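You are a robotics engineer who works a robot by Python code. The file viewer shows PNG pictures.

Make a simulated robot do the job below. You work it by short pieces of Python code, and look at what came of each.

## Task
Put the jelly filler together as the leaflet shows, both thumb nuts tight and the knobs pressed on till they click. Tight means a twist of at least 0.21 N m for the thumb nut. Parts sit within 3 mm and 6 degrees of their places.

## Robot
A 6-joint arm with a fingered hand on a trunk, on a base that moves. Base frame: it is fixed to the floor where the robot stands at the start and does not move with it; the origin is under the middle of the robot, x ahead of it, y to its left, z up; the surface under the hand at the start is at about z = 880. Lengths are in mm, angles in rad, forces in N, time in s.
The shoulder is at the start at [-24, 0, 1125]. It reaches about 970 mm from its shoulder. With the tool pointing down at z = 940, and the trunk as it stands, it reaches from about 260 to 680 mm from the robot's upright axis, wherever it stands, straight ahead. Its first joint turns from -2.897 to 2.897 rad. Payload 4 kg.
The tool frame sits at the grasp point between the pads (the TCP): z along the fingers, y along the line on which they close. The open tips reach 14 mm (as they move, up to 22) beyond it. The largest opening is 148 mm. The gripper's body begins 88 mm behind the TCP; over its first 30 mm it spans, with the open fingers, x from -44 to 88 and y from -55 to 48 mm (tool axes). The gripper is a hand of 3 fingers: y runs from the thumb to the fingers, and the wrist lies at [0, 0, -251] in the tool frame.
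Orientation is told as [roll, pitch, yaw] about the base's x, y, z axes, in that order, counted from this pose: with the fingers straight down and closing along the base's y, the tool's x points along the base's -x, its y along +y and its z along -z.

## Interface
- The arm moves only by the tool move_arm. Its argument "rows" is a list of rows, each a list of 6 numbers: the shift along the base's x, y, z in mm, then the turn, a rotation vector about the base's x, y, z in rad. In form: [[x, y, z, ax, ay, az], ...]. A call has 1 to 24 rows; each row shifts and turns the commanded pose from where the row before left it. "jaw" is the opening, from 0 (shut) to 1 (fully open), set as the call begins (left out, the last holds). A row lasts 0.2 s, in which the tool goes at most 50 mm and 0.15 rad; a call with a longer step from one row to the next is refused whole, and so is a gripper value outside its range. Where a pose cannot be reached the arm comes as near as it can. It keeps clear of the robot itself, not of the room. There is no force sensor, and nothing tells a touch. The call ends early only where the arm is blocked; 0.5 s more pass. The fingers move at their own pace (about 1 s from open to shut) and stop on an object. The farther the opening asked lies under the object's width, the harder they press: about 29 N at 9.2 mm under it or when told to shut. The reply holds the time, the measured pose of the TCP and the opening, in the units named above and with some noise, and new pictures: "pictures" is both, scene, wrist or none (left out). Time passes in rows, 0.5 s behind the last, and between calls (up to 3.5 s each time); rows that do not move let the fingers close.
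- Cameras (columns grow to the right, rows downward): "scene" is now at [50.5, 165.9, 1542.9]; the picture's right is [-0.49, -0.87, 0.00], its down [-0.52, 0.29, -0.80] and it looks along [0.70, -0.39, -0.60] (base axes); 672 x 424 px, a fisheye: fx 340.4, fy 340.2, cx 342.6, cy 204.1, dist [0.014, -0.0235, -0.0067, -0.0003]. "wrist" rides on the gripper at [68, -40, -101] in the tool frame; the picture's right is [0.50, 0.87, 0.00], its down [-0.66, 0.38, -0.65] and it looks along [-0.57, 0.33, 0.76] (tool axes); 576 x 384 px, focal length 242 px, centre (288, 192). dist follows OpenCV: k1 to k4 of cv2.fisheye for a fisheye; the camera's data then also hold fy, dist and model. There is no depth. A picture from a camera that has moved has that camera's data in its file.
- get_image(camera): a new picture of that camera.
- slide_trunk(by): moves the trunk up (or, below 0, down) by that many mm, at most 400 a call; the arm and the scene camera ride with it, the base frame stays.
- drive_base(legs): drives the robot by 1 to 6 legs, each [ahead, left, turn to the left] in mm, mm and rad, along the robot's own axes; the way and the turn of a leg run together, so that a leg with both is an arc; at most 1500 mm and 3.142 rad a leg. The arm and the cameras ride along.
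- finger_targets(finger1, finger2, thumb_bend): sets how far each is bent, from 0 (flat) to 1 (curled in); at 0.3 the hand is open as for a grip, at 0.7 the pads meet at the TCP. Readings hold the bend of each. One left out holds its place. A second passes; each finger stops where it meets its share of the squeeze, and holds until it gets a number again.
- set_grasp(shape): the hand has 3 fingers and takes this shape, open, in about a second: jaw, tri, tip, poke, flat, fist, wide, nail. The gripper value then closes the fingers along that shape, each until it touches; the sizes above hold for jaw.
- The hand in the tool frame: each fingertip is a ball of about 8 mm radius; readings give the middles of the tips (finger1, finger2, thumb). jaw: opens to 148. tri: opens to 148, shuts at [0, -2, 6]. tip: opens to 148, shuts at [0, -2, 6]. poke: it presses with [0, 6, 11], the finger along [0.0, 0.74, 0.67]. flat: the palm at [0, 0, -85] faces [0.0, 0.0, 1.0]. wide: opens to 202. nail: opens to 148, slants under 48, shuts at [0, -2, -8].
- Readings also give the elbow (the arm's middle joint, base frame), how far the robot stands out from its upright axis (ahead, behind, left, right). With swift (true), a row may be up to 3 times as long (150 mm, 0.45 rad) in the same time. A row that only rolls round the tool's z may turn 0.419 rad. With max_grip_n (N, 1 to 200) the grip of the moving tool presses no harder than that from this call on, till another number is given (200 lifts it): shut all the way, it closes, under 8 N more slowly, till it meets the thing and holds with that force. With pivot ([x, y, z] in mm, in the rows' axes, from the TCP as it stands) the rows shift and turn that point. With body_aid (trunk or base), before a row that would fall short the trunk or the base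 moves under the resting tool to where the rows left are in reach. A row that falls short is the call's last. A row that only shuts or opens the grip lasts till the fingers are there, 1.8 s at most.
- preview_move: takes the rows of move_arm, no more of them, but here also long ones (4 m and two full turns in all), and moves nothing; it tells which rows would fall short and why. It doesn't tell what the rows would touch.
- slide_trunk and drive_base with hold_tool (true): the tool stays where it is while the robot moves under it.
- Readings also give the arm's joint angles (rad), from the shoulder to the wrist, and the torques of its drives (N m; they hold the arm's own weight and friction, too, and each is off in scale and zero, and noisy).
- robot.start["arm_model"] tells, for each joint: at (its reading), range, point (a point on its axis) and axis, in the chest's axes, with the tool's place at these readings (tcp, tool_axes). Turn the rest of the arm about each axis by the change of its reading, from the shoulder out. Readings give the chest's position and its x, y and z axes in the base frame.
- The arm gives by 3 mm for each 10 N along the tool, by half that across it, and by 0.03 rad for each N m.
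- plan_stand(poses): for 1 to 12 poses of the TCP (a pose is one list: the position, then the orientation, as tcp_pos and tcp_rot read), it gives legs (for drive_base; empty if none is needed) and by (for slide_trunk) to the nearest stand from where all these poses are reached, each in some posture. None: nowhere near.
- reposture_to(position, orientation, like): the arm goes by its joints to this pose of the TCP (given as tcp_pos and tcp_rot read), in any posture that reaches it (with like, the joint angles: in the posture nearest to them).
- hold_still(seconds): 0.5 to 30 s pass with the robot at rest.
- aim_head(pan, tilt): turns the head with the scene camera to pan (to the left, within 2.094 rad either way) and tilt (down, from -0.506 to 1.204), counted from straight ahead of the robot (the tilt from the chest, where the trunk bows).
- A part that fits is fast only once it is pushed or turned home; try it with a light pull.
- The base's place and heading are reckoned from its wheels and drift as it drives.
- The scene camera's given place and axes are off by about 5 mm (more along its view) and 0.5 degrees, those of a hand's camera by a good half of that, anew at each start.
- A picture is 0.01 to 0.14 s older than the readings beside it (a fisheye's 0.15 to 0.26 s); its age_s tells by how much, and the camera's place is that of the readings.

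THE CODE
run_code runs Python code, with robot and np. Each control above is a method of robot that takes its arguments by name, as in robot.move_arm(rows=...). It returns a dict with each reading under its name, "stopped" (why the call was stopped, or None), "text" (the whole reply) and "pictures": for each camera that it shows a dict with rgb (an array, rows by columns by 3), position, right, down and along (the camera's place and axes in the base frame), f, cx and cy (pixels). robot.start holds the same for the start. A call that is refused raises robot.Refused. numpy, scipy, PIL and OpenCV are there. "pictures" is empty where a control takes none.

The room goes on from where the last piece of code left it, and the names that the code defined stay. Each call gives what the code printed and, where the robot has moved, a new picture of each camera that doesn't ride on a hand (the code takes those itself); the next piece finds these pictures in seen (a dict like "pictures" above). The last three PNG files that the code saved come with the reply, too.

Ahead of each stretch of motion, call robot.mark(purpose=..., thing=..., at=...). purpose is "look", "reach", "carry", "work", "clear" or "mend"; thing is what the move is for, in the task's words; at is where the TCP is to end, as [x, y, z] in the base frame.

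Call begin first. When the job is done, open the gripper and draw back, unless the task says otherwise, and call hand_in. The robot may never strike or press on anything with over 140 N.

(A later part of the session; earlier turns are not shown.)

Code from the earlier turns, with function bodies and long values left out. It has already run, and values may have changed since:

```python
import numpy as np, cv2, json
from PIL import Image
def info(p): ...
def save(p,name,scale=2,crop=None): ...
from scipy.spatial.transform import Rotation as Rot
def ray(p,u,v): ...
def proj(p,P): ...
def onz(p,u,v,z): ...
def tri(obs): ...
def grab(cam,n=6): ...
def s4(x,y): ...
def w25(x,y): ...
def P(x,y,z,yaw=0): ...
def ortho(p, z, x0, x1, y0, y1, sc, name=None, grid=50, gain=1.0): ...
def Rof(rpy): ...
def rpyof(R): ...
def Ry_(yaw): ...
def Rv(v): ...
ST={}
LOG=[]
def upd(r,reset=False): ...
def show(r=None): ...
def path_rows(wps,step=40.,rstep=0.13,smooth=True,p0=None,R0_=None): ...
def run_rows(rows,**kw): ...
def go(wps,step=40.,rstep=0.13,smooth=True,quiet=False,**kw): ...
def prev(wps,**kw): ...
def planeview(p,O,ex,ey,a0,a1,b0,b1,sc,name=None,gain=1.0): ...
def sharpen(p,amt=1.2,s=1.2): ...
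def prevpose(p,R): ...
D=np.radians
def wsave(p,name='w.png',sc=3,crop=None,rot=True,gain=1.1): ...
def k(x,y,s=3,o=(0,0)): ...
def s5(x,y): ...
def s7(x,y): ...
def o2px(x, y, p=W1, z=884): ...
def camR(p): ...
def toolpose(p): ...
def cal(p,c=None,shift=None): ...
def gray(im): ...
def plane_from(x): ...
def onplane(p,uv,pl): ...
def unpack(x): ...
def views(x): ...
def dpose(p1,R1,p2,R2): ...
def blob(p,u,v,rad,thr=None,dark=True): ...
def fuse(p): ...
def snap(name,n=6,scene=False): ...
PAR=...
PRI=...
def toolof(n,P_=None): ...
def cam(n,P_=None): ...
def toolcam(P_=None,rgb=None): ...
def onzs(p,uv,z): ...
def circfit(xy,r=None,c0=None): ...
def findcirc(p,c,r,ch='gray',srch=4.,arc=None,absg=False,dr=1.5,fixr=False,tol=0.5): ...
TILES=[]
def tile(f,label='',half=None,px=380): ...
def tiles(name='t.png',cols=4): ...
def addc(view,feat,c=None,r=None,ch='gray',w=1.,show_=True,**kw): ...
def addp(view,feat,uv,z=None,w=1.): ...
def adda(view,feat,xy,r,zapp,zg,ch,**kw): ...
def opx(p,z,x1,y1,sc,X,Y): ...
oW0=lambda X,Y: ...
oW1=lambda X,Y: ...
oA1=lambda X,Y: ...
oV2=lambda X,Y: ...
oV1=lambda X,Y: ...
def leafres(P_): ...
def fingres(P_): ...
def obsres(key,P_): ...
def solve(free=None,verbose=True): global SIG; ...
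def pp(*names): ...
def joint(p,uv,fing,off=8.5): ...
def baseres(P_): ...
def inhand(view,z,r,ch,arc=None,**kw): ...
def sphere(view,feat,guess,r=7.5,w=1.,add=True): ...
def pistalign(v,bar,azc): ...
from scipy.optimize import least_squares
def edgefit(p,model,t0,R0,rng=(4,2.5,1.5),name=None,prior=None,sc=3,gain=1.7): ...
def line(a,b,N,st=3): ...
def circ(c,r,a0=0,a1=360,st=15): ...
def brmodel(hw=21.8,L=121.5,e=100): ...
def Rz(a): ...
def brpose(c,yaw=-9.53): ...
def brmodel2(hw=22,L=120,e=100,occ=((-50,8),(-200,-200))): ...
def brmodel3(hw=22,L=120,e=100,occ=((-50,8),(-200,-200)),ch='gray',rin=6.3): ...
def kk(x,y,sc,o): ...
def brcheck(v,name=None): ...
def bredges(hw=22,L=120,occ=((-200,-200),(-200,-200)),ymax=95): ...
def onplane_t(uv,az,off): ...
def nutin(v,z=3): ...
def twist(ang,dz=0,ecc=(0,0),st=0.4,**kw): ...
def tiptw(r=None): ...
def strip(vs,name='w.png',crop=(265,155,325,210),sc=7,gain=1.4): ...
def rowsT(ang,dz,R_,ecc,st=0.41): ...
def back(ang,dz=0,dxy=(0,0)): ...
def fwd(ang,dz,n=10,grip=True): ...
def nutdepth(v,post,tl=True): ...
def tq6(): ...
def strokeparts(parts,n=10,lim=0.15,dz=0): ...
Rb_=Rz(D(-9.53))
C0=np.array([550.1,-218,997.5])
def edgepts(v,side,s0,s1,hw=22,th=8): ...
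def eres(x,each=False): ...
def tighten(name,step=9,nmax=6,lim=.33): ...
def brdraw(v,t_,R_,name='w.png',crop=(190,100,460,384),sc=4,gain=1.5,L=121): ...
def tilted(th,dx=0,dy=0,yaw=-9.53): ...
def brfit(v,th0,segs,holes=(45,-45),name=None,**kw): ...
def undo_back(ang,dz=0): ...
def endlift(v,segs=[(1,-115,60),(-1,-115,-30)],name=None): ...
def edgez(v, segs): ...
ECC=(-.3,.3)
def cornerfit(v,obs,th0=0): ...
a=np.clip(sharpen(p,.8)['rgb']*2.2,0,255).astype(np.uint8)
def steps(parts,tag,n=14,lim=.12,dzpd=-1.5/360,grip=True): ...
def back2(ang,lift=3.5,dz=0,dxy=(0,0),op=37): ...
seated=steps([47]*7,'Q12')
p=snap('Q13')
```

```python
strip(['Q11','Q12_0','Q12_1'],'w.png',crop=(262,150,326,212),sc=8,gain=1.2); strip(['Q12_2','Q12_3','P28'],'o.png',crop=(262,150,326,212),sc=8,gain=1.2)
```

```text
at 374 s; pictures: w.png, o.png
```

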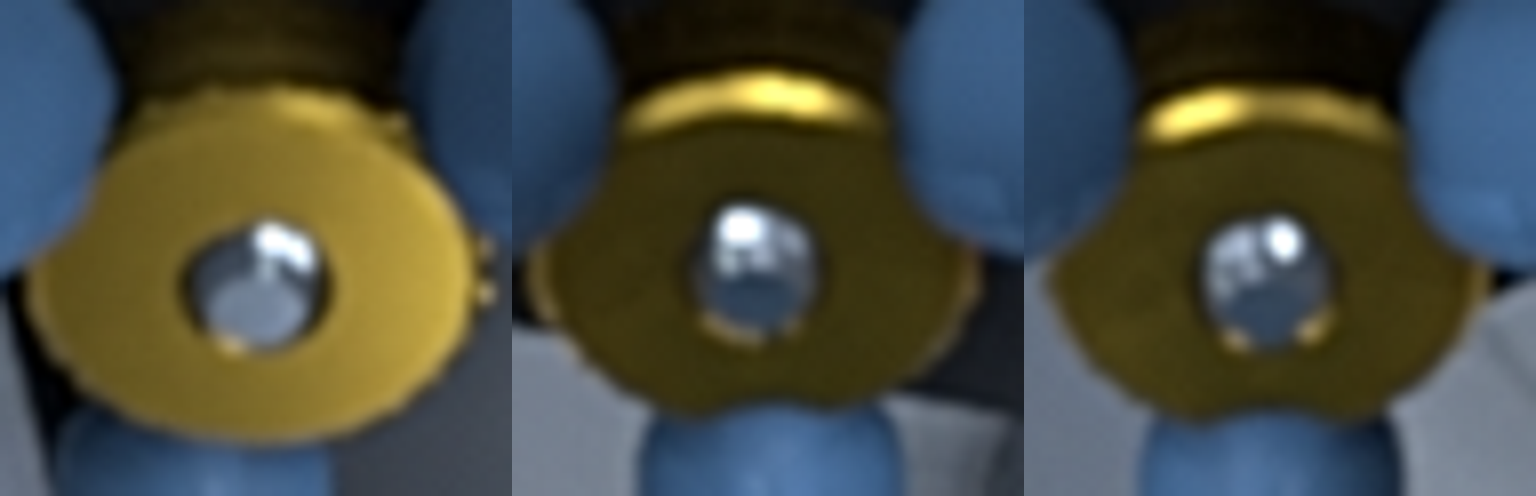

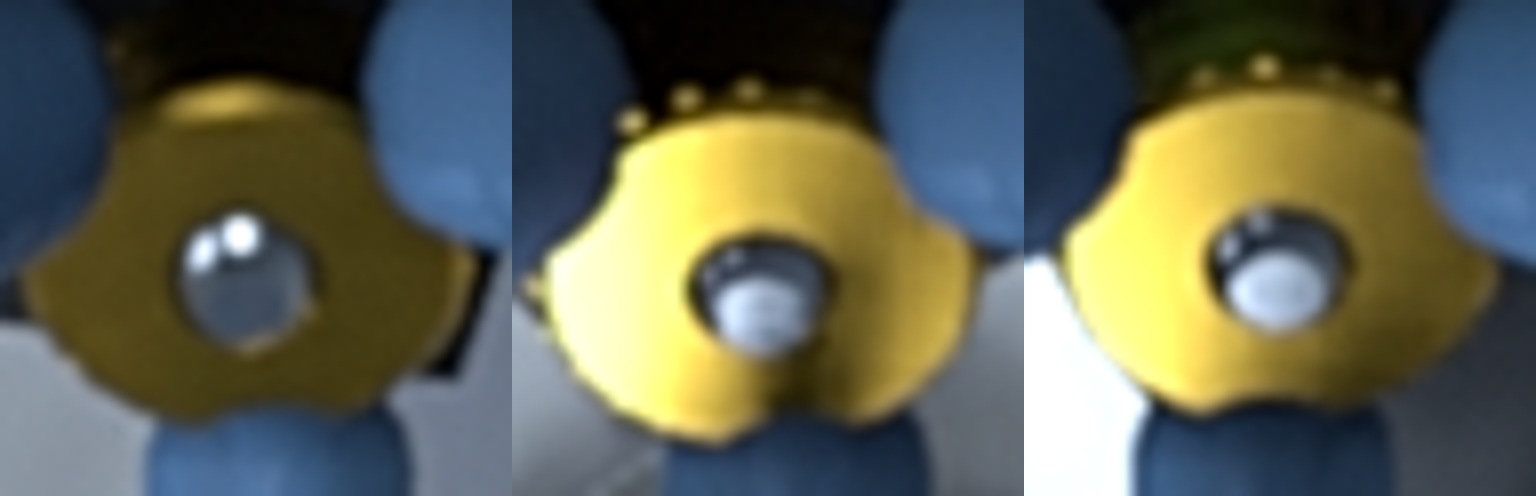

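```python
def tighten2(name,step=10,nmax=6,lim=.3,first={}):
    vs=[]
    for i in range(nmax):
        kw=first if i==0 else {}
        run_rows(([[0.]*6] if kw else [])+rowsT(-D(step),0,ST['cR'],(0,0)),**kw); r=ST['r']; v='%s_%d'%(name,i); snap(v); vs.append(v)
        print(v,'q6',r['joint angles'][6],'tq',r['joint torques'][4:],'tw',tiptw()[0],'pos',r['tcp_pos'],'w',r['gripper_width'],r['fingertips'])
        if tq6()>lim or abs(tiptw()[0]).max()>22: break
    return vs
vs=tighten2('Q14',nmax=4,first=dict(jaw=19/148,max_grip_n=24)); strip(['Q12_3']+vs,crop=(258,146,330,216),sc=4,gain=1.2)
```

```text
Q14_0 q6 0.464 tq [-0.75, 0.96, 0.29] tw [-4.5 -7.8 -0.6] pos [535.2, -315.3, 1016.1] w 28.6 [[17.0, 8.1, 4.3], [-15.7, 12.2, 3.9], [-0.2, -18.5, 4.7]]
Q14_1 q6 0.646 tq [-0.68, 1.28, 0.29] tw [-4.5 -7.8 -0.6] pos [534.4, -315.2, 1017.3] w 28.6 [[17.0, 8.1, 4.3], [-15.7, 12.2, 3.9], [-0.2, -18.5, 4.7]]
Q14_2 q6 0.815 tq [-0.79, 1.33, 0.3] tw [-4.4 -7.8 -0.6] pos [534.7, -317.3, 1015.8] w 28.5 [[16.7, 8.0, 4.9], [-15.7, 12.2, 3.9], [-0.2, -18.5, 4.7]]
Q14_3 q6 0.995 tq [-0.86, -2.38, -0.14] tw [ 106.4 -318.6    0.7] pos [529.9, -313.4, 1017.0] w 25.9 [[-10.8, 10.3, -8.7], [-15.9, -3.2, 0.0], [0.2, -17.0, 4.1]]
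at 377 s; pictures: scene, w.png
```

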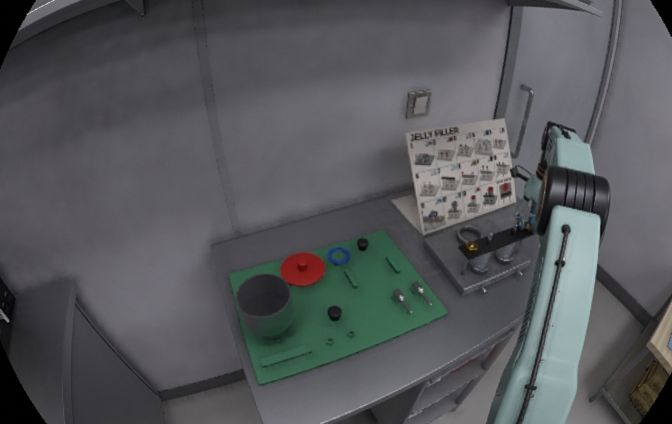

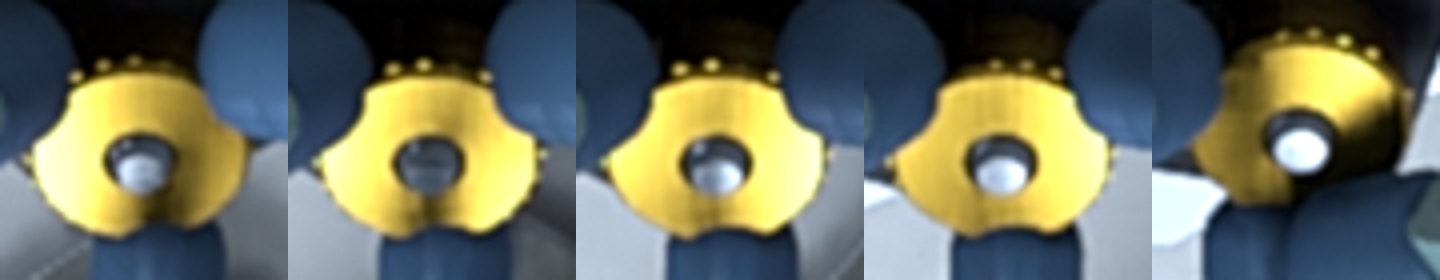

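```python
for l in LOG[-9:]: print(l['joint torques'],l['tcp_pos'],l['bend'])
robot.mark(purpose='clear',thing='second thumb nut',at=[536,-312,1055])
run_rows([[0.]*6,[0,0,4,0,0,0],[0,0,14,0,0,0],[1,3,22,0,0,0.1]],jaw=40/148,max_grip_n=200); show()
p=snap('Q15'); wsave(p,'w.png',2,gain=1.3)
```

```text
[2.36, -23.26, -0.05, -7.39, -0.11, -0.07, -0.02] [531.6, -317.1, 1017.7] [0.6, 0.6, 0.6]
[3.15, -24.28, -0.21, -8.67, -0.21, -0.29, -0.01] [532.1, -316.9, 1017.3] [0.64, 0.64, 0.62]
[4.29, -23.79, 0.24, -7.66, -0.57, 0.32, -0.08] [533.3, -316.6, 1016.9] [0.65, 0.64, 0.62]
[4.41, -23.99, -0.21, -7.45, -0.64, 0.46, 0.08] [533.4, -316.2, 1017.4] [0.65, 0.64, 0.62]
[4.87, -22.84, -0.29, -6.35, -0.68, 0.94, 0.1] [534.8, -315.5, 1016.2] [0.65, 0.64, 0.63]
[4.74, -23.55, -0.13, -6.9, -0.75, 0.96, 0.29] [535.2, -315.3, 1016.1] [0.65, 0.64, 0.63]
[5.27, -24.02, -0.16, -6.71, -0.68, 1.28, 0.29] [534.4, -315.2, 1017.3] [0.65, 0.64, 0.63]
[4.96, -22.82, -0.16, -6.39, -0.79, 1.33, 0.3] [534.7, -317.3, 1015.8] [0.65, 0.64, 0.63]
[5.38, -24.9, -0.16, -10.91, -0.86, -2.38, -0.14] [529.9, -313.4, 1017.0] [0.78, 0.7, 0.63]
t 380.1 stop None pos [534.5, -314.0, 1057.6] rot [0.003, -0.002, 2.756] w 40.2 | cmd [534.1, -313.0, 1054.7] [0.0, 0.0, 2.753]
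   q [1.045, 0.878, 0.0, 0.75, 0.113, 1.449, 0.904] tq [2.65, -22.41, -0.4, -7.65, 0.02, 0.03, -0.01] tips [[26.3, 14.9, 6.1], [-24.0, 13.7, 6.4], [0.1, -27.6, 6.4]]
at 380 s; pictures: scene, w.png
```

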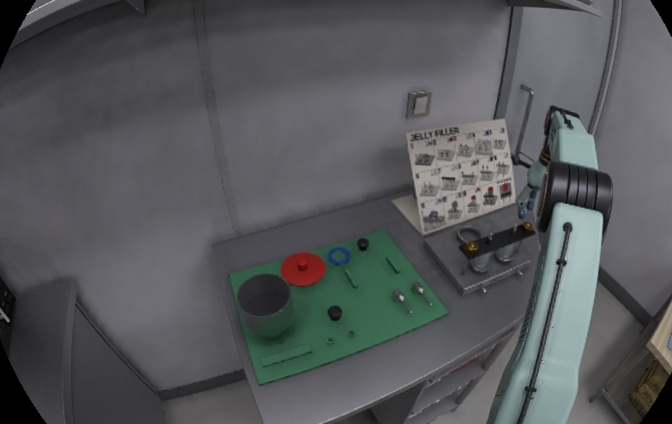

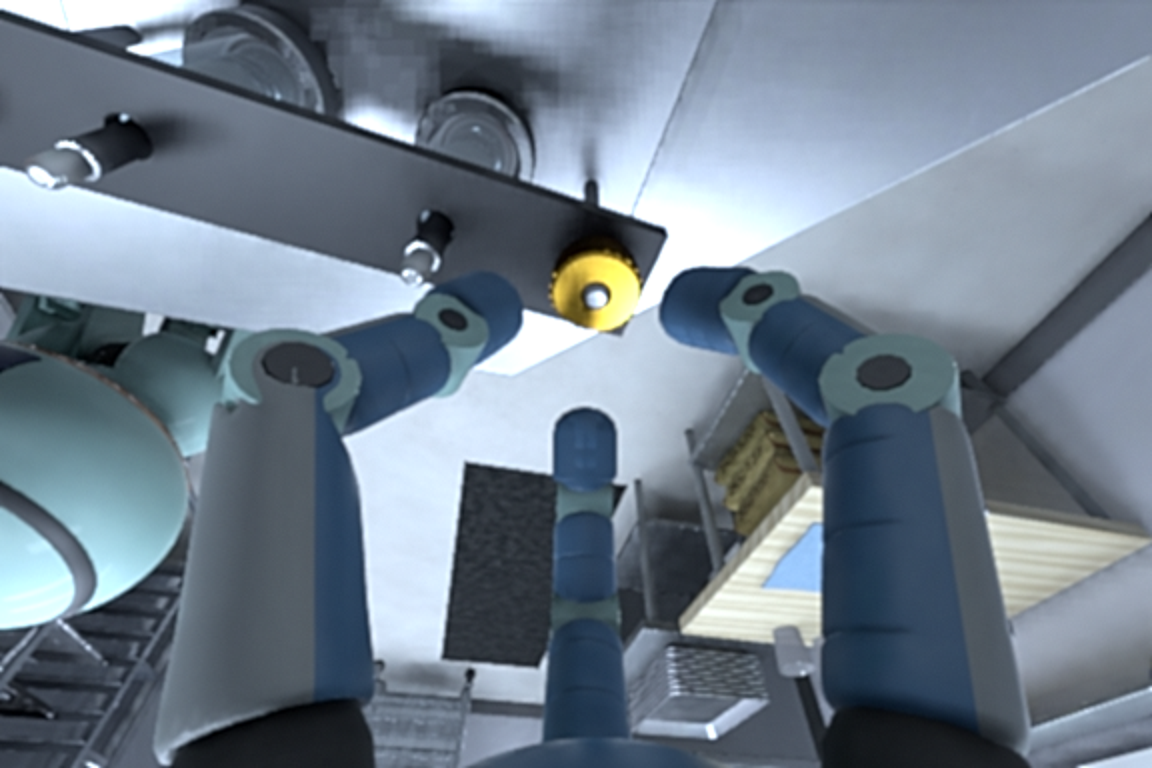

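```python
def brfull(v,segs,ends=(),holes=(),name=None,crop=(0,0,576,384),sc=3,th=8):
    p=cam(v); t_,R_=C0+[0,0,1.5],Rb_; cb=R_.T@(p['position']-t_); m=[]
    for side,a,b in segs: m.append((*line([side*22,a,-th*(side*cb[0]>22)],[side*22,b,-th*(side*cb[0]>22)],[side,0,0]),'gray',0))
    for sd,a,b in ends: m.append((*line([a,sd*120,-th*(sd*cb[1]>120)],[b,sd*120,-th*(sd*cb[1]>120)],[0,sd,0]),'gray',0))
    for s,a0,a1 in holes: m.append((*circ([0,s,0],6.1,a0,a1,10),'gray',-1))
    t2,R2,e_,n_=edgefit(p,m,t_,R_,rng=(5,3,1.5),prior=np.array([1.5,1.5,3,.03,.005,.01]))
    print(v,t2.round(1),np.degrees(Rot.from_matrix(R2).as_euler('xyz')).round(2),round(e_,2),n_,'top at right post',(t2+R2@[0,-100,0]).round(1),'at left post',(t2+R2@[0,100,0]).round(1))
    if name: brdraw(v,t2,R2,name,crop=crop,sc=sc,L=120)
brfull('Q15',[(1,-118,60),(-1,-35,40)],[(-1,0,20)],[(45,-80,80),(-45,-80,80)],'w.png',crop=(0,0,360,190),sc=4)
```

```text
Q15 [ 549.3 -217.   998.3] [  0.7  -1.4 -10.2] 0.38 111 top at right post [ 531.6 -315.4  997.1] at left post [ 567.  -118.6  999.5]
at 380 s; pictures: w.png
```

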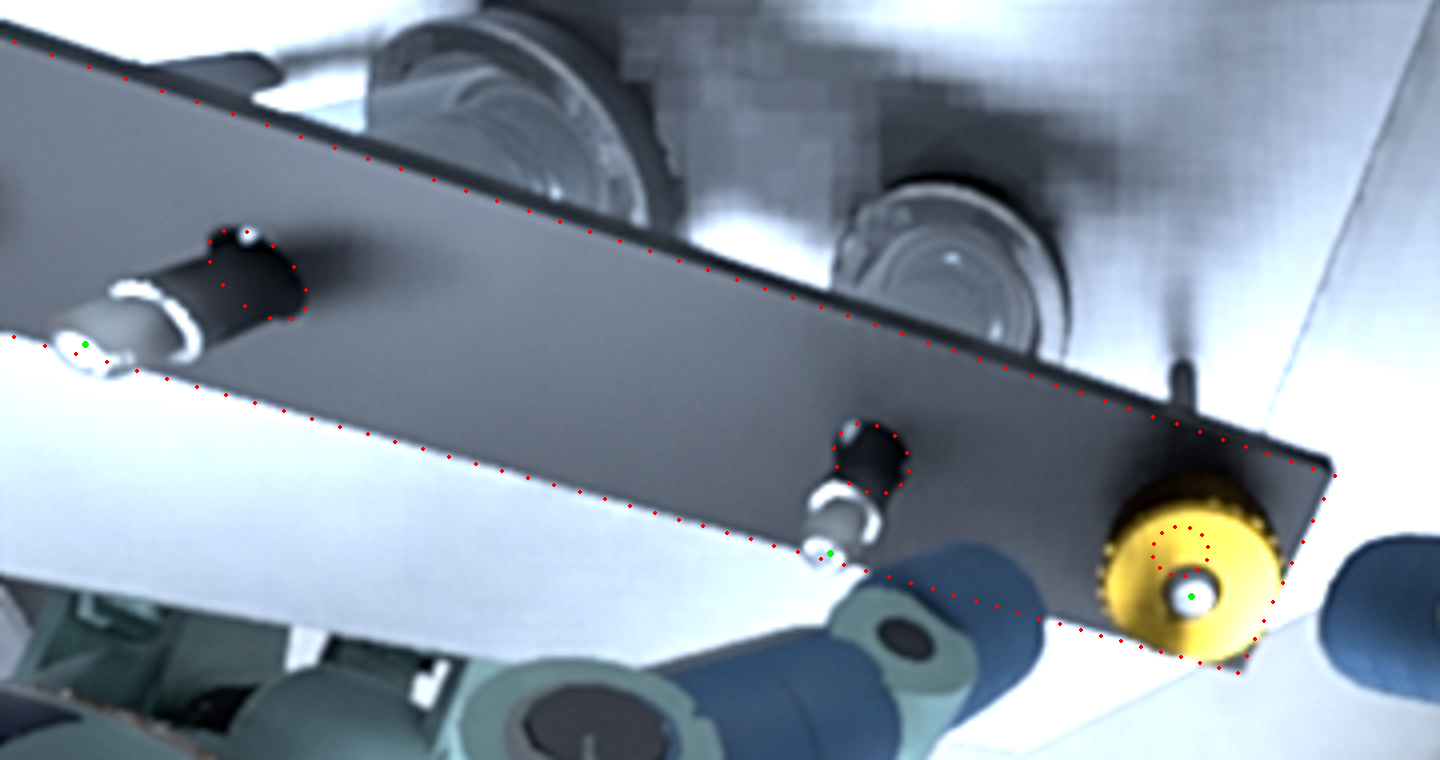

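```python
robot.mark(purpose='reach',thing='thumb nut on the left post',at=[566,-119,1016])
go([([548,-230,1060],Ry_(D(-150))),([564,-130,1056],Ry_(D(-85))),([566.2,-119.1,1035],Ry_(D(-66))),([566.2,-119.1,1014.8],None,8)],rstep=.148,jaw=38/148,max_grip_n=25)
p=snap('P30'); nutdepth('P30','pLtop',False)
robot.mark(purpose='work',thing='thumb nut on the left post',at=[566,-119,1016])
r=upd(robot.finger_targets(finger1=.655,finger2=.65,thumb_bend=.65)); show(); print(r['bend']); p=snap('P31')
vs=tighten2('P32',step=20,nmax=4,lim=.2); strip(['P31']+vs,crop=(258,146,330,216),sc=4,gain=1.2)
```

```text
t 384.7 stop None pos [565.9, -118.6, 1018.4] rot [-0.003, -0.005, -1.152] w 37.5 | cmd [566.2, -119.1, 1014.8] [0.0, 0.0, -1.152]
   q [0.796, 0.461, 0.0, 1.587, 0.108, 1.0, -1.265] tq [1.24, -16.74, 0.05, -6.68, -0.16, -0.1, -0.01] tips [[23.7, 13.0, 6.6], [-23.1, 13.8, 5.8], [0.6, -26.9, 6.6]]
P30 post [ 563.5 -117.5] nut top below post top -0.28 TCP z 1017.9
t 385.8 stop None pos [565.7, -119.0, 1018.6] rot [-0.002, -0.006, -1.154] w 18.6 | cmd [566.2, -119.1, 1014.8] [0.0, 0.0, -1.152]
   q [0.796, 0.461, 0.0, 1.587, 0.108, 0.998, -1.264] tq [0.33, -15.71, -0.07, -5.49, 0.24, 0.1, -0.13] tips [[16.8, 9.6, 6.8], [-16.7, 11.3, 7.9], [0.1, -18.2, 5.6]]
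[0.63, 0.63, 0.65]
P32_0 q6 -0.923 tq [0.31, 0.68, 0.17] tw [-11.3 -14.4  -0.9] pos [565.2, -119.9, 1017.4] w 18.1 [[20.4, 6.9, 6.6], [-14.7, 14.4, 7.2], [-0.3, -19.2, 6.6]]
P32_1 q6 -0.565 tq [0.42, 0.3, -0.17] tw [16.8 18.5 -0.9] pos [566.1, -119.3, 1018.0] w 21.9 [[14.0, 14.9, 7.8], [-20.1, 4.1, 6.5], [-0.3, -19.2, 6.6]]
P32_2 q6 -0.225 tq [-0.15, 0.62, 0.03] tw [ -8.9 -16.3  -0.3] pos [566.3, -118.9, 1016.9] w 15.0 [[17.1, 6.6, 6.2], [-13.0, 13.6, 6.9], [-0.1, -17.0, 5.1]]
P32_3 q6 0.12 tq [0.22, 0.27, -0.13] tw [19.8 21.   0. ] pos [565.3, -117.7, 1018.4] w 21.9 [[14.1, 16.7, 7.9], [-20.3, 3.2, 5.1], [0.0, -17.7, 5.7]]
at 389 s; pictures: scene, w.png
```

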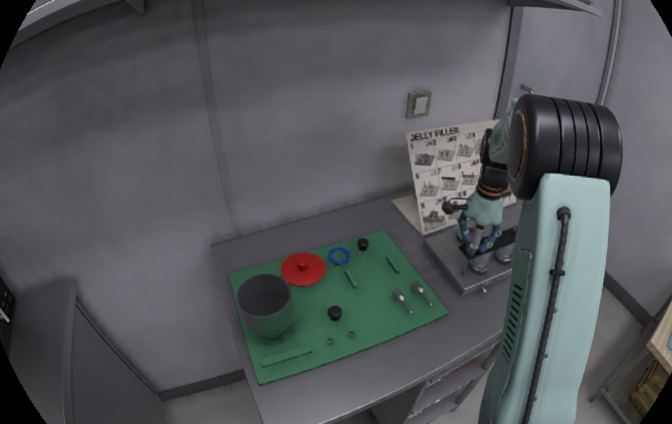

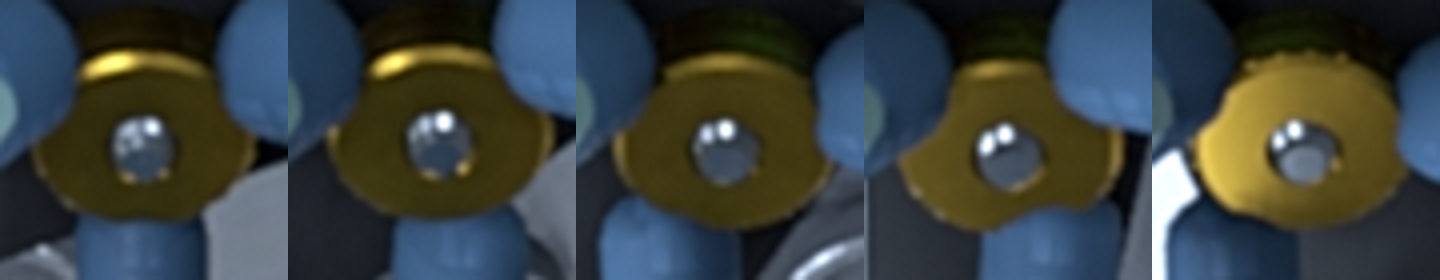

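```python
run_rows([[0.]*6,[0,0,1.0,0,0,0],[0.]*6,[0.]*6],jaw=38/148,max_grip_n=200); show(); p=snap('P33')
def tighten3(name,steps_,lim=.24,first={}):
    vs=[]
    for i,step in enumerate(steps_):
        kw=first if i==0 else {}
        run_rows(([[0.]*6] if kw else [])+rowsT(-D(step),0,ST['cR'],(0,0)),**kw); r=ST['r']; v='%s_%d'%(name,i); snap(v); vs.append(v)
        print(v,'q6',r['joint angles'][6],'tq',r['joint torques'],'tw',tiptw()[0],'pos',r['tcp_pos'],'w',r['gripper_width'],[t_[2] for t_ in r['fingertips']])
        if tq6()>lim or abs(tiptw()[0]).max()>14: break
    return vs
if abs(tiptw()[0]).max()<5:
    vs=tighten3('P34',[10,10,10,10],first=dict(jaw=21/148,max_grip_n=22)); strip(['P33']+vs,crop=(258,146,330,216),sc=4,gain=1.2)
```

```text
t 389.7 stop None pos [565.5, -117.8, 1018.3] rot [-0.001, 0.002, -2.547] w 37.7 | cmd [566.2, -119.1, 1015.8] [0.0, 0.0, -2.548]
   q [0.799, 0.464, 0.0, 1.583, 0.115, 1.007, 0.119] tq [1.42, -17.26, -0.06, -7.07, -0.02, -0.08, -0.04] tips [[23.5, 13.3, 5.6], [-24.3, 13.1, 6.3], [-0.4, -27.0, 6.2]]
P34_0 q6 0.291 tq [1.83, -18.74, -0.08, -6.68, 0.11, 0.42, 0.02] tw [-6.7 -8.8 -1.3] pos [566.6, -119.3, 1016.9] w 27.4 [4.9, 5.5, 3.9]
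P34_1 q6 0.461 tq [0.74, -19.86, -0.14, -8.04, 0.71, 0.19, 0.19] tw [ -6.7 -12.4  -1.3] pos [566.4, -119.4, 1016.9] w 27.4 [4.9, 4.4, 3.9]
P34_2 q6 0.63 tq [0.93, -21.68, -0.59, -9.56, 0.63, 0.28, 0.33] tw [ 2.9 -8.8  1.8] pos [566.7, -119.8, 1017.3] w 27.4 [4.5, 4.4, 3.5]
at 393 s; pictures: scene, w.png
```

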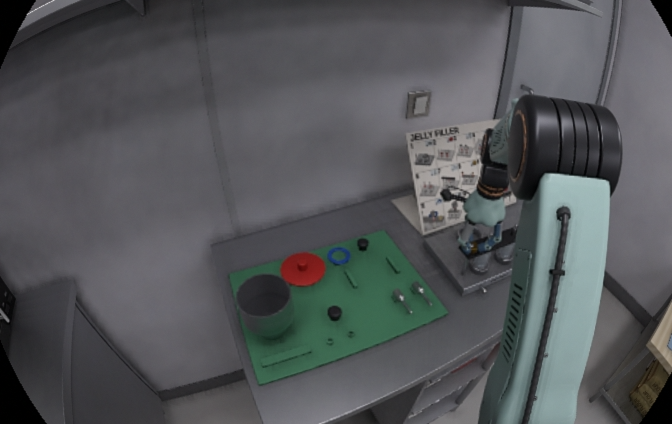

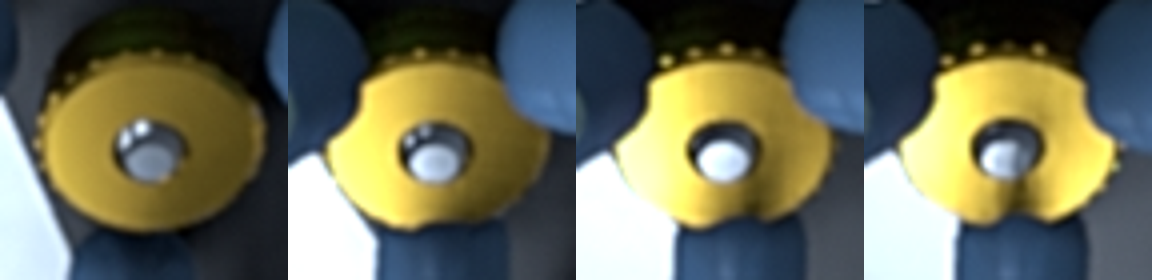

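```python
robot.mark(purpose='clear',thing='thumb nut on the left post',at=[568,-112,1056])
run_rows([[0.]*6,[0,0,4,0,0,0],[0,0,14,0,0,0],[1,4,22,0,0,0.14]],jaw=42/148,max_grip_n=200); show()
p=snap('R1'); wsave(p,'w.png',5,crop=(240,110,440,330),gain=1.3)
print((proj(p,np.array([PAR['rodL'][:3],PAR['rodR'][:3],PAR['pLtop'][:3],PAR['pRtop'][:3]]))+.5-[240,110])*5)
wsave(cam('N5'),'o.png',10,crop=(365,205,440,285),gain=2.2)
```

```text
t 395.6 stop None pos [567.1, -115.2, 1057.4] rot [-0.004, 0.001, -2.931] w 42.9 | cmd [567.2, -115.1, 1055.8] [0.0, 0.0, -2.932]
   q [0.799, 0.417, 0.0, 1.538, 0.112, 1.1, 0.515] tq [1.15, -16.67, 0.2, -7.48, -0.02, -0.07, -0.06] tips [[24.6, 13.8, 5.8], [-24.8, 15.2, 4.6], [-0.6, -29.3, 6.0]]
[[518.6 519.6]
 [761.3 794. ]
 [289.7 204.7]
 [839.4 838.2]]
at 396 s; pictures: scene, w.png, o.png
```

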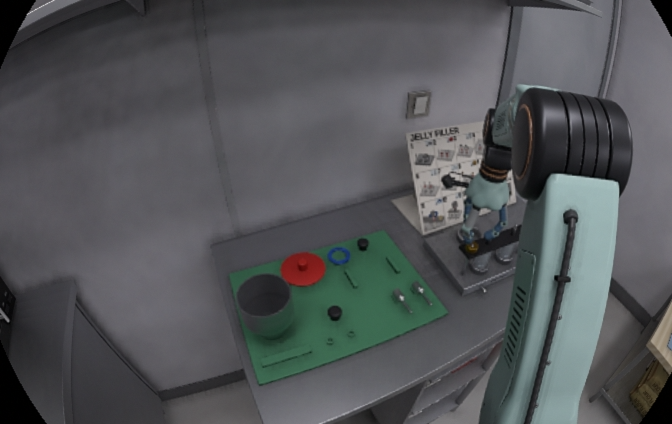

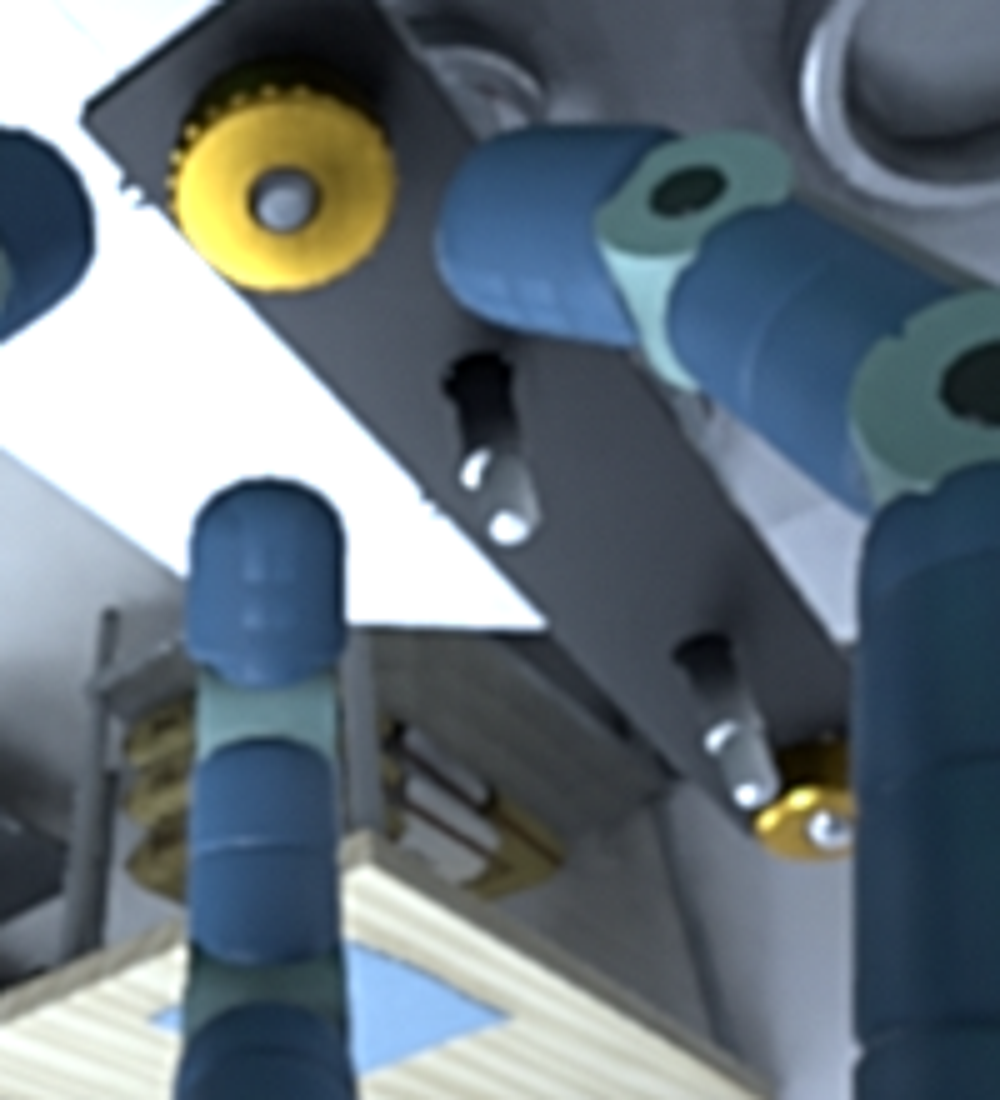

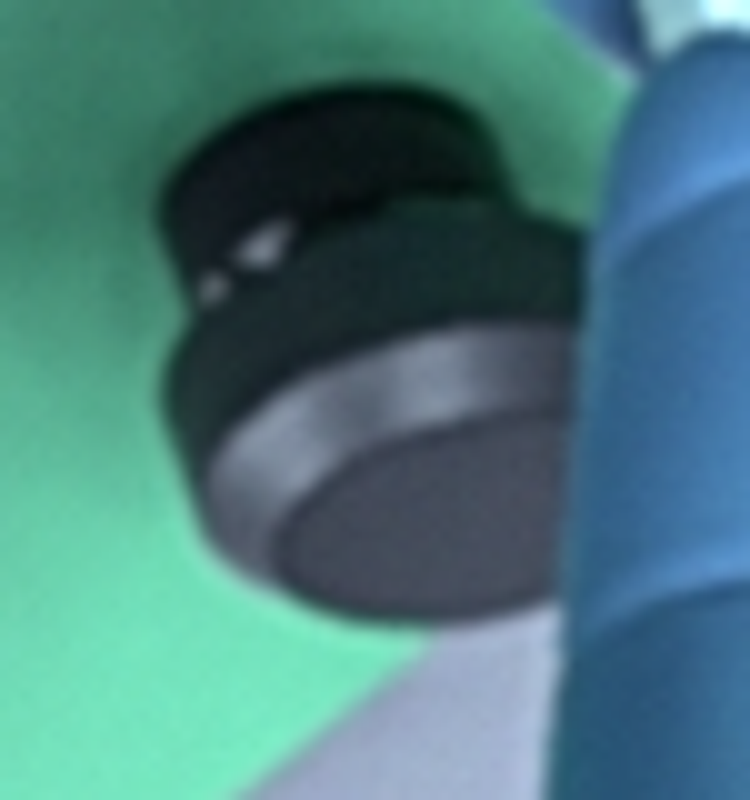

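```python
for nm,src in(('rodL2','rodL'),('rodR2','rodR')):
    PAR[nm]=PAR[src].copy(); PRI[nm]=(PAR[src].copy(),np.array([2,2,2.]))
addp('R1','rodL2',kk(509,527,5,(240,110))); addp('R1','rodR2',kk(749,796,5,(240,110))); addp('R1','pLtop',kk(285,200,5,(240,110))); addp('R1','pRtop',kk(829,828,5,(240,110)))
addp('Q15','rodL2',kk(78,354,4,(0,0)),w=.5); addp('Q15','rodR2',kk(823,554,4,(0,0))); addp('Q15','pRtop',kk(1193,598,4,(0,0)))
addp('Q11','rodR2',kk(387,812,5,(230,110))); addp('Q11','pRtop',kk(320,392,5,(230,110)))
addp('Q4','rodR2',kk(622,630,3,(130,20)),w=.6)
solve(); pp('rodL2','rodR2','pLtop','pRtop','knob1')
robot.mark(purpose='reach',thing='knob',at=[636,213,914])
go([([590,0,1058],Ry_(D(-125))),([628,170,1005],Ry_(D(-78))),([636,213,958],Ry_(D(-70)),30)],rstep=.148,jaw=48/148)
p=snap('R2'); wsave(p,'w.png',6,crop=(220,90,365,210),gain=1.8)
f=addc('R2','knob1',ch='notgreen',srch=3,arc=[(-130,50)]); print(f['c'],f['r']); tiles()
```

```text
cost 177.4 worst [(2.1, ('R1', 'pRtop')), (1.0, ('V2', 'pist2top')), (0.9, ('R1', 'rodR2')), (0.9, ('Q15', 'rodR2'))]
rodL2     [556.83, -173.56, 1032.12] +- [0.4, 0.5, 0.7]
rodR2     [541.44, -261.64, 1031.37] +- [0.3, 0.4, 0.6]
pLtop     [566.75, -119.23, 1015.0] +- [0.2, 0.3, 0.5]
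pRtop     [533.38, -316.52, 1015.0] +- [0.3, 0.3, 0.5]
knob1     [636.09, 212.64, 913.31, 15.79] +- [0.2, 0.3, 0.7, 0.1]
t 399.2 stop None pos [636.0, 214.1, 961.1] rot [-0.003, 0.0, -1.221] w 49.1 | cmd [636.0, 213.0, 958.0] [0.0, 0.0, -1.222]
   q [0.096, 0.339, 0.0, 1.937, 0.017, 0.737, -0.456] tq [0.26, -15.2, -0.24, -5.85, -0.06, -0.11, -0.04] tips [[28.6, 15.8, 6.8], [-28.2, 16.0, 5.3], [0.7, -32.6, 5.9]]
[636.  212.7 913.3] 15.596667905489136
at 399 s; pictures: scene, w.png, t.png
```

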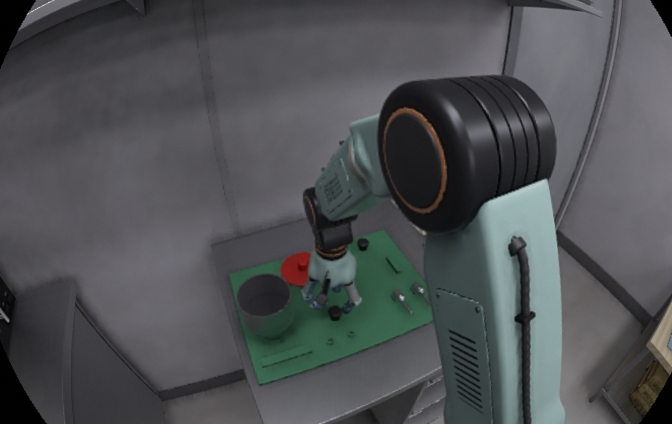

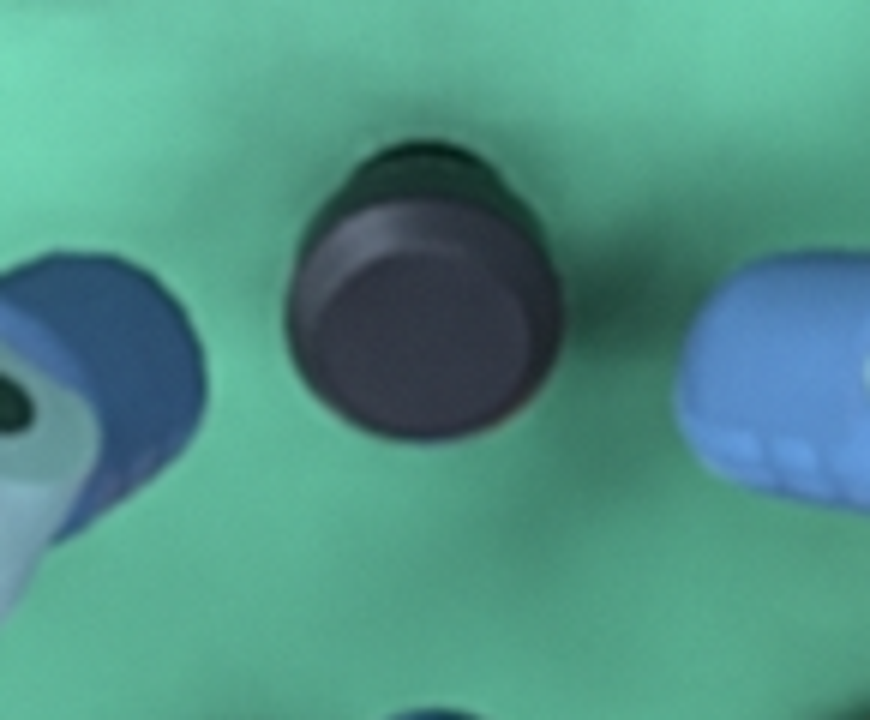

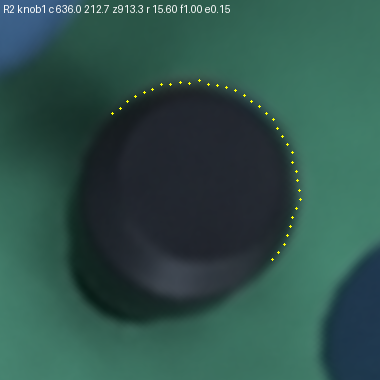

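```python
go([([636.2,212.2,926],None,20),([636.2,212.2,912],None,7)],smooth=False)
go([(ST['cp'],None)],smooth=False,jaw=24/148); p=snap('R3'); KZ=p['T'][2]
robot.mark(purpose='carry',thing='knob onto the right piston rod',at=[541,-262,1060])
go([(ST['cp']+[0,0,12],None,6),([630,180,990],None,35),([580,-40,1072],None),([545,-235,1078],None),([542.2,-261.6,1068],None,18)])
p=snap('R4'); wsave(p,'w.png',5,crop=(200,60,390,250),gain=1.6)
def knobin(v,z):
    f=inhand(v,z,15.7,'dark',arc=[(-112,-68),(128,172)],srch=3,fixr=True,absg=True); g=inhand(v,z-4,11.8,'gray',srch=3,absg=True,dr=1)
    print(v,'rim',f['tool'].round(2),'top',g['tool'].round(2),g['r'].round(2)); return f['tool']
print(KZ); knobin('R3',KZ-913.3); knobin('R4',KZ-913.3); tiles()
```

```text
t 400.4 stop None pos [637.9, 213.2, 914.0] rot [-0.001, 0.0, -1.221] w 49.1 | cmd [636.2, 212.2, 912.0] [0.0, 0.0, -1.222]
   q [0.098, 0.426, 0.0, 1.958, 0.021, 0.627, -0.461] tq [-0.01, -15.38, -0.17, -5.35, -0.07, -0.15, -0.07] tips [[28.6, 15.8, 6.8], [-28.2, 16.0, 5.3], [0.7, -32.6, 5.9]]
t 401.5 stop None pos [638.0, 213.1, 913.7] rot [-0.003, 0.0, -1.221] w 30.0 | cmd [636.2, 212.2, 912.0] [0.0, 0.0, -1.222]
   q [0.098, 0.426, 0.0, 1.958, 0.021, 0.627, -0.461] tq [0.25, -15.35, 0.0, -5.51, -0.06, -0.02, -0.05] tips [[17.9, 9.9, 4.6], [-19.0, 10.9, 4.6], [1.2, -20.4, 5.0]]
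t 405.7 stop None pos [543.9, -262.0, 1070.3] rot [-0.001, 0.002, -1.221] w 30.3 | cmd [542.2, -261.6, 1068.0] [0.0, 0.0, -1.222]
   q [0.993, 0.707, 0.0, 1.025, 0.113, 1.342, -1.363] tq [1.74, -21.28, -0.28, -7.42, -0.15, -0.1, 0.01] tips [[17.9, 9.9, 4.6], [-19.0, 10.9, 4.6], [1.2, -20.4, 5.0]]
914.8530028951789
R3 rim [-2.2  1.4  1.6] top [-2.9  1.7 -2.5] 12.14
R4 rim [-2.5  1.7  1.6] top [-2.9  1.9 -2.5] 12.17
at 406 s; pictures: scene, w.png, t.png
```

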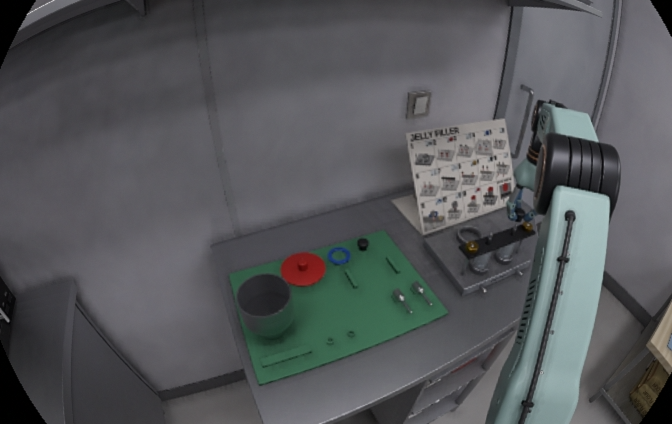

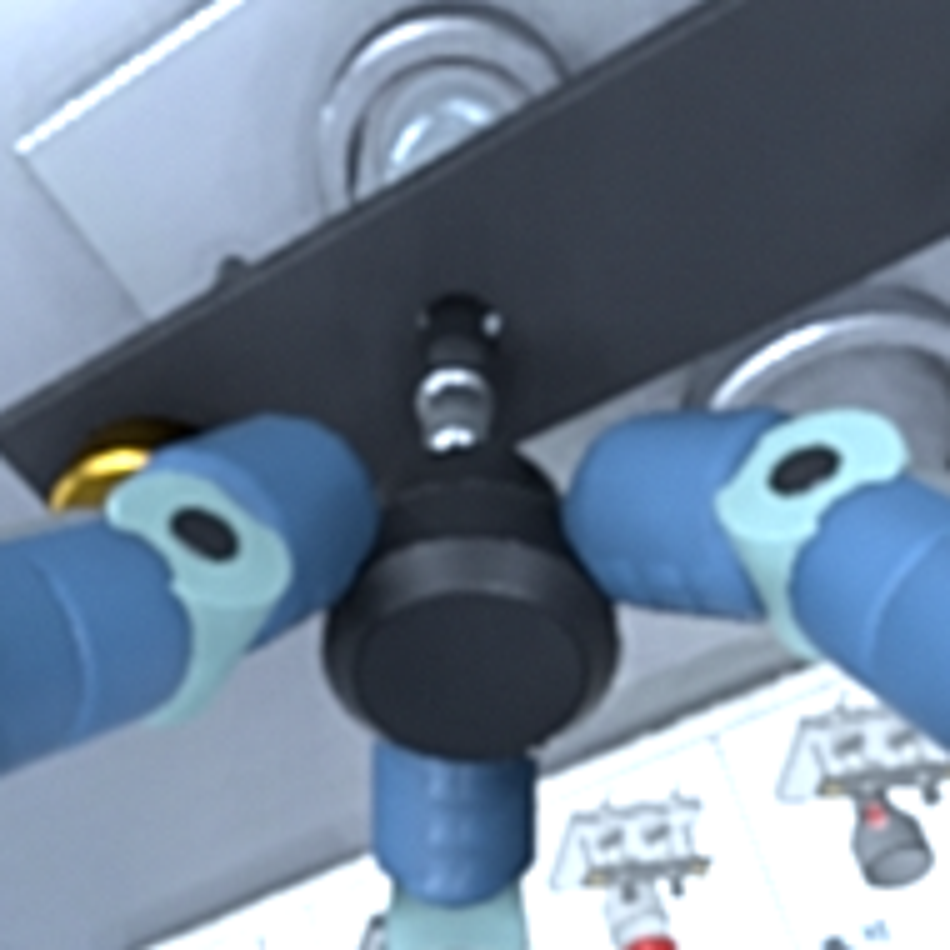

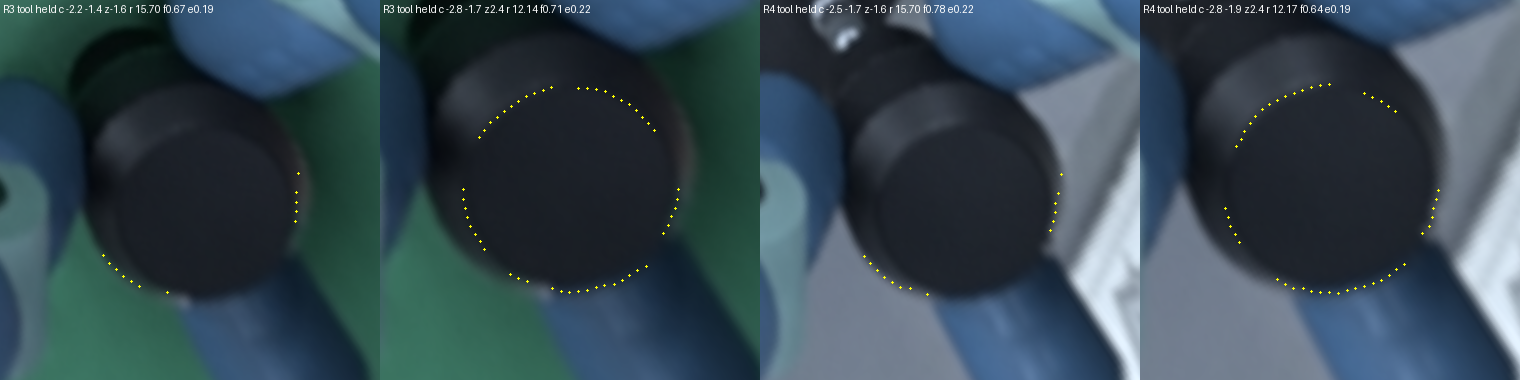

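```python
for v in('R3','R4'):
    f=inhand(v,-1.2,15.7,'dark',arc=[(-112,-50),(110,172)],srch=3,absg=True,dr=1); print('rim',f['tool'].round(2),f['r'].round(2),f['toolr'].round(2))
g=inhand('R3',24,12,'notgreen',arc=[(-25,85)],srch=3,dr=1.5); print('foot',g['tool'].round(2),g['r'])
for v in ('N5','N2','N1','N4'):
    pass
tiles()
p=cam('R4'); print(p['T'], onz(p,*kk(452,443,5,(200,60)),1031.4))
f=findcirc(p,np.r_[PAR['rodR2'][:2],1020.3],4.6,'gray',srch=2,arc=[(40,240)],dr=.5); print(f['c'],f['r'])
f=findcirc(p,np.r_[PAR['sR'][:3]],20.6,'gray',srch=2,arc=[(80,220)],dr=.7,absg=True); print(f['c'],f['r'],PAR['sR'])
print(p['T']+p['R']@[-.7,.5,23.5])
# knob 2 profile from two side views
k2=onz(cam('N4'),*kk(0,0,1,(0,0)),0) if 0 else None
ortho(cam('N5'),917,775,825,5,55,12,'o.png',grid=5,gain=2)
```

```text
rim [ 0.3 -0.  -1.2] 15.39 [-1.1  0.8  0.7]
rim [-0.1  0.5 -1.2] 15.6 [-0.5  0.8 -0.6]
foot [-1.1  1.3 24. ] 11.415063988165217
[ 543.9 -261.3 1070.2] [ 542.1 -261.8 1031.4]
[ 542.8 -261.9 1020.3] 5.157500913006528
[ 542.7 -262.1  928.4] 20.56199713820114 [ 542.6 -262.3  928.4   20.6]
[ 544.6 -261.7 1046.7]
at 406 s; pictures: t.png, o.png
```

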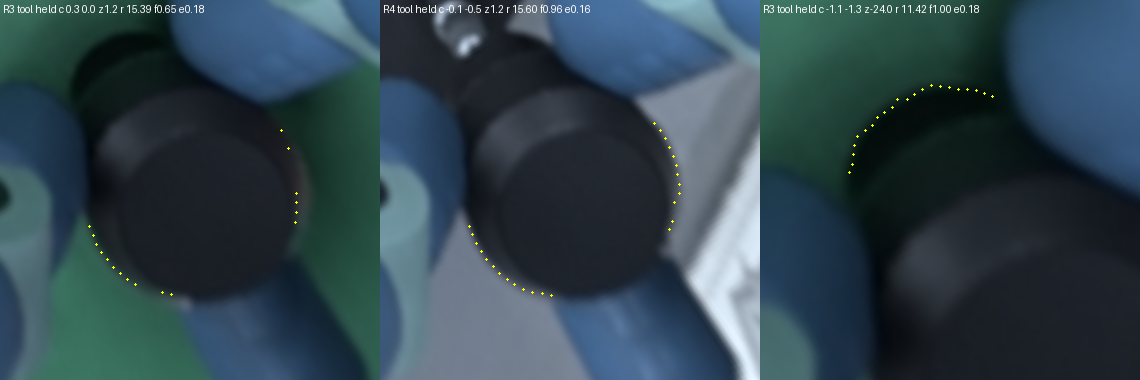

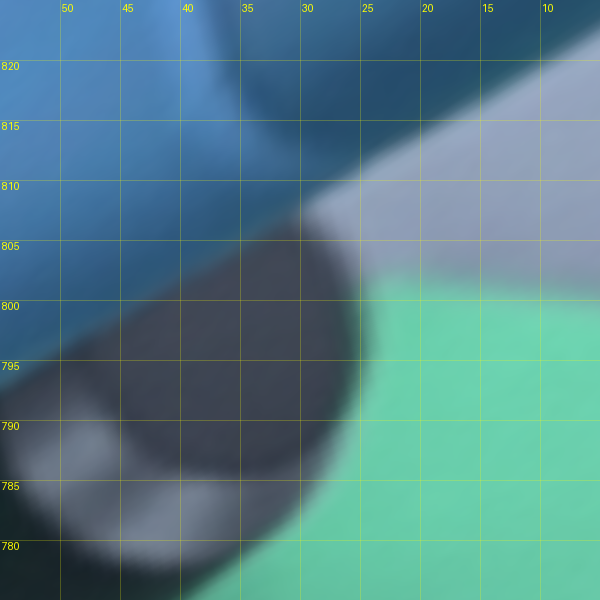

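```python
c=ST['cp']+[-2.6,-0.1,0]
go([(np.r_[c[:2],1057],None,5)],smooth=False)
p=snap('R5'); f=findcirc(p,np.r_[PAR['sR'][:3]],20.6,'gray',srch=2,arc=[(80,220)],dr=.7,absg=True); dv=f['c']-PAR['sR'][:3]
foot=p['T']+p['R']@[-.9,1,24]; err=foot[:2]-np.array([542.2,-261.8])-dv[:2]; print('foot',foot,'view',dv,'err',err)
if np.linalg.norm(err)<2:
    c=ST['cp'][:2]-.6*err
    go([(np.r_[c,1055],None,2),(np.r_[c,1046],None,2)],smooth=False)
    p=snap('R6'); wsave(p,'w.png',5,crop=(200,60,390,250),gain=1.6); knobin('R6',-.5); TILES.clear()
```

```text
t 406.6 stop None pos [539.9, -260.7, 1059.1] rot [-0.003, 0.0, -1.221] w 30.3 | cmd [539.6, -261.7, 1057.0] [0.0, 0.0, -1.222]
   q [0.995, 0.703, 0.0, 1.061, 0.115, 1.306, -1.368] tq [2.63, -20.75, -0.04, -7.6, -0.1, -0.11, -0.09] tips [[17.9, 9.9, 4.6], [-19.0, 10.9, 4.6], [1.2, -20.4, 5.0]]
foot [ 541.2 -261.  1035.3] view [-0.5  0.1  0. ] err [-0.4  0.7]
t 408.3 stop None pos [539.6, -261.9, 1047.5] rot [-0.003, 0.0, -1.221] w 30.3 | cmd [539.9, -262.1, 1046.0] [0.0, 0.0, -1.222]
   q [0.993, 0.712, 0.0, 1.079, 0.115, 1.279, -1.368] tq [2.42, -20.1, 0.1, -6.94, -0.11, -0.13, -0.11] tips [[17.9, 9.9, 4.6], [-19.0, 10.9, 4.6], [1.2, -20.4, 5.0]]
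R6 rim [-0.6  0.9 -0.5] top [-1.2  1.  -4.5] 11.9
at 408 s; pictures: scene, w.png
```

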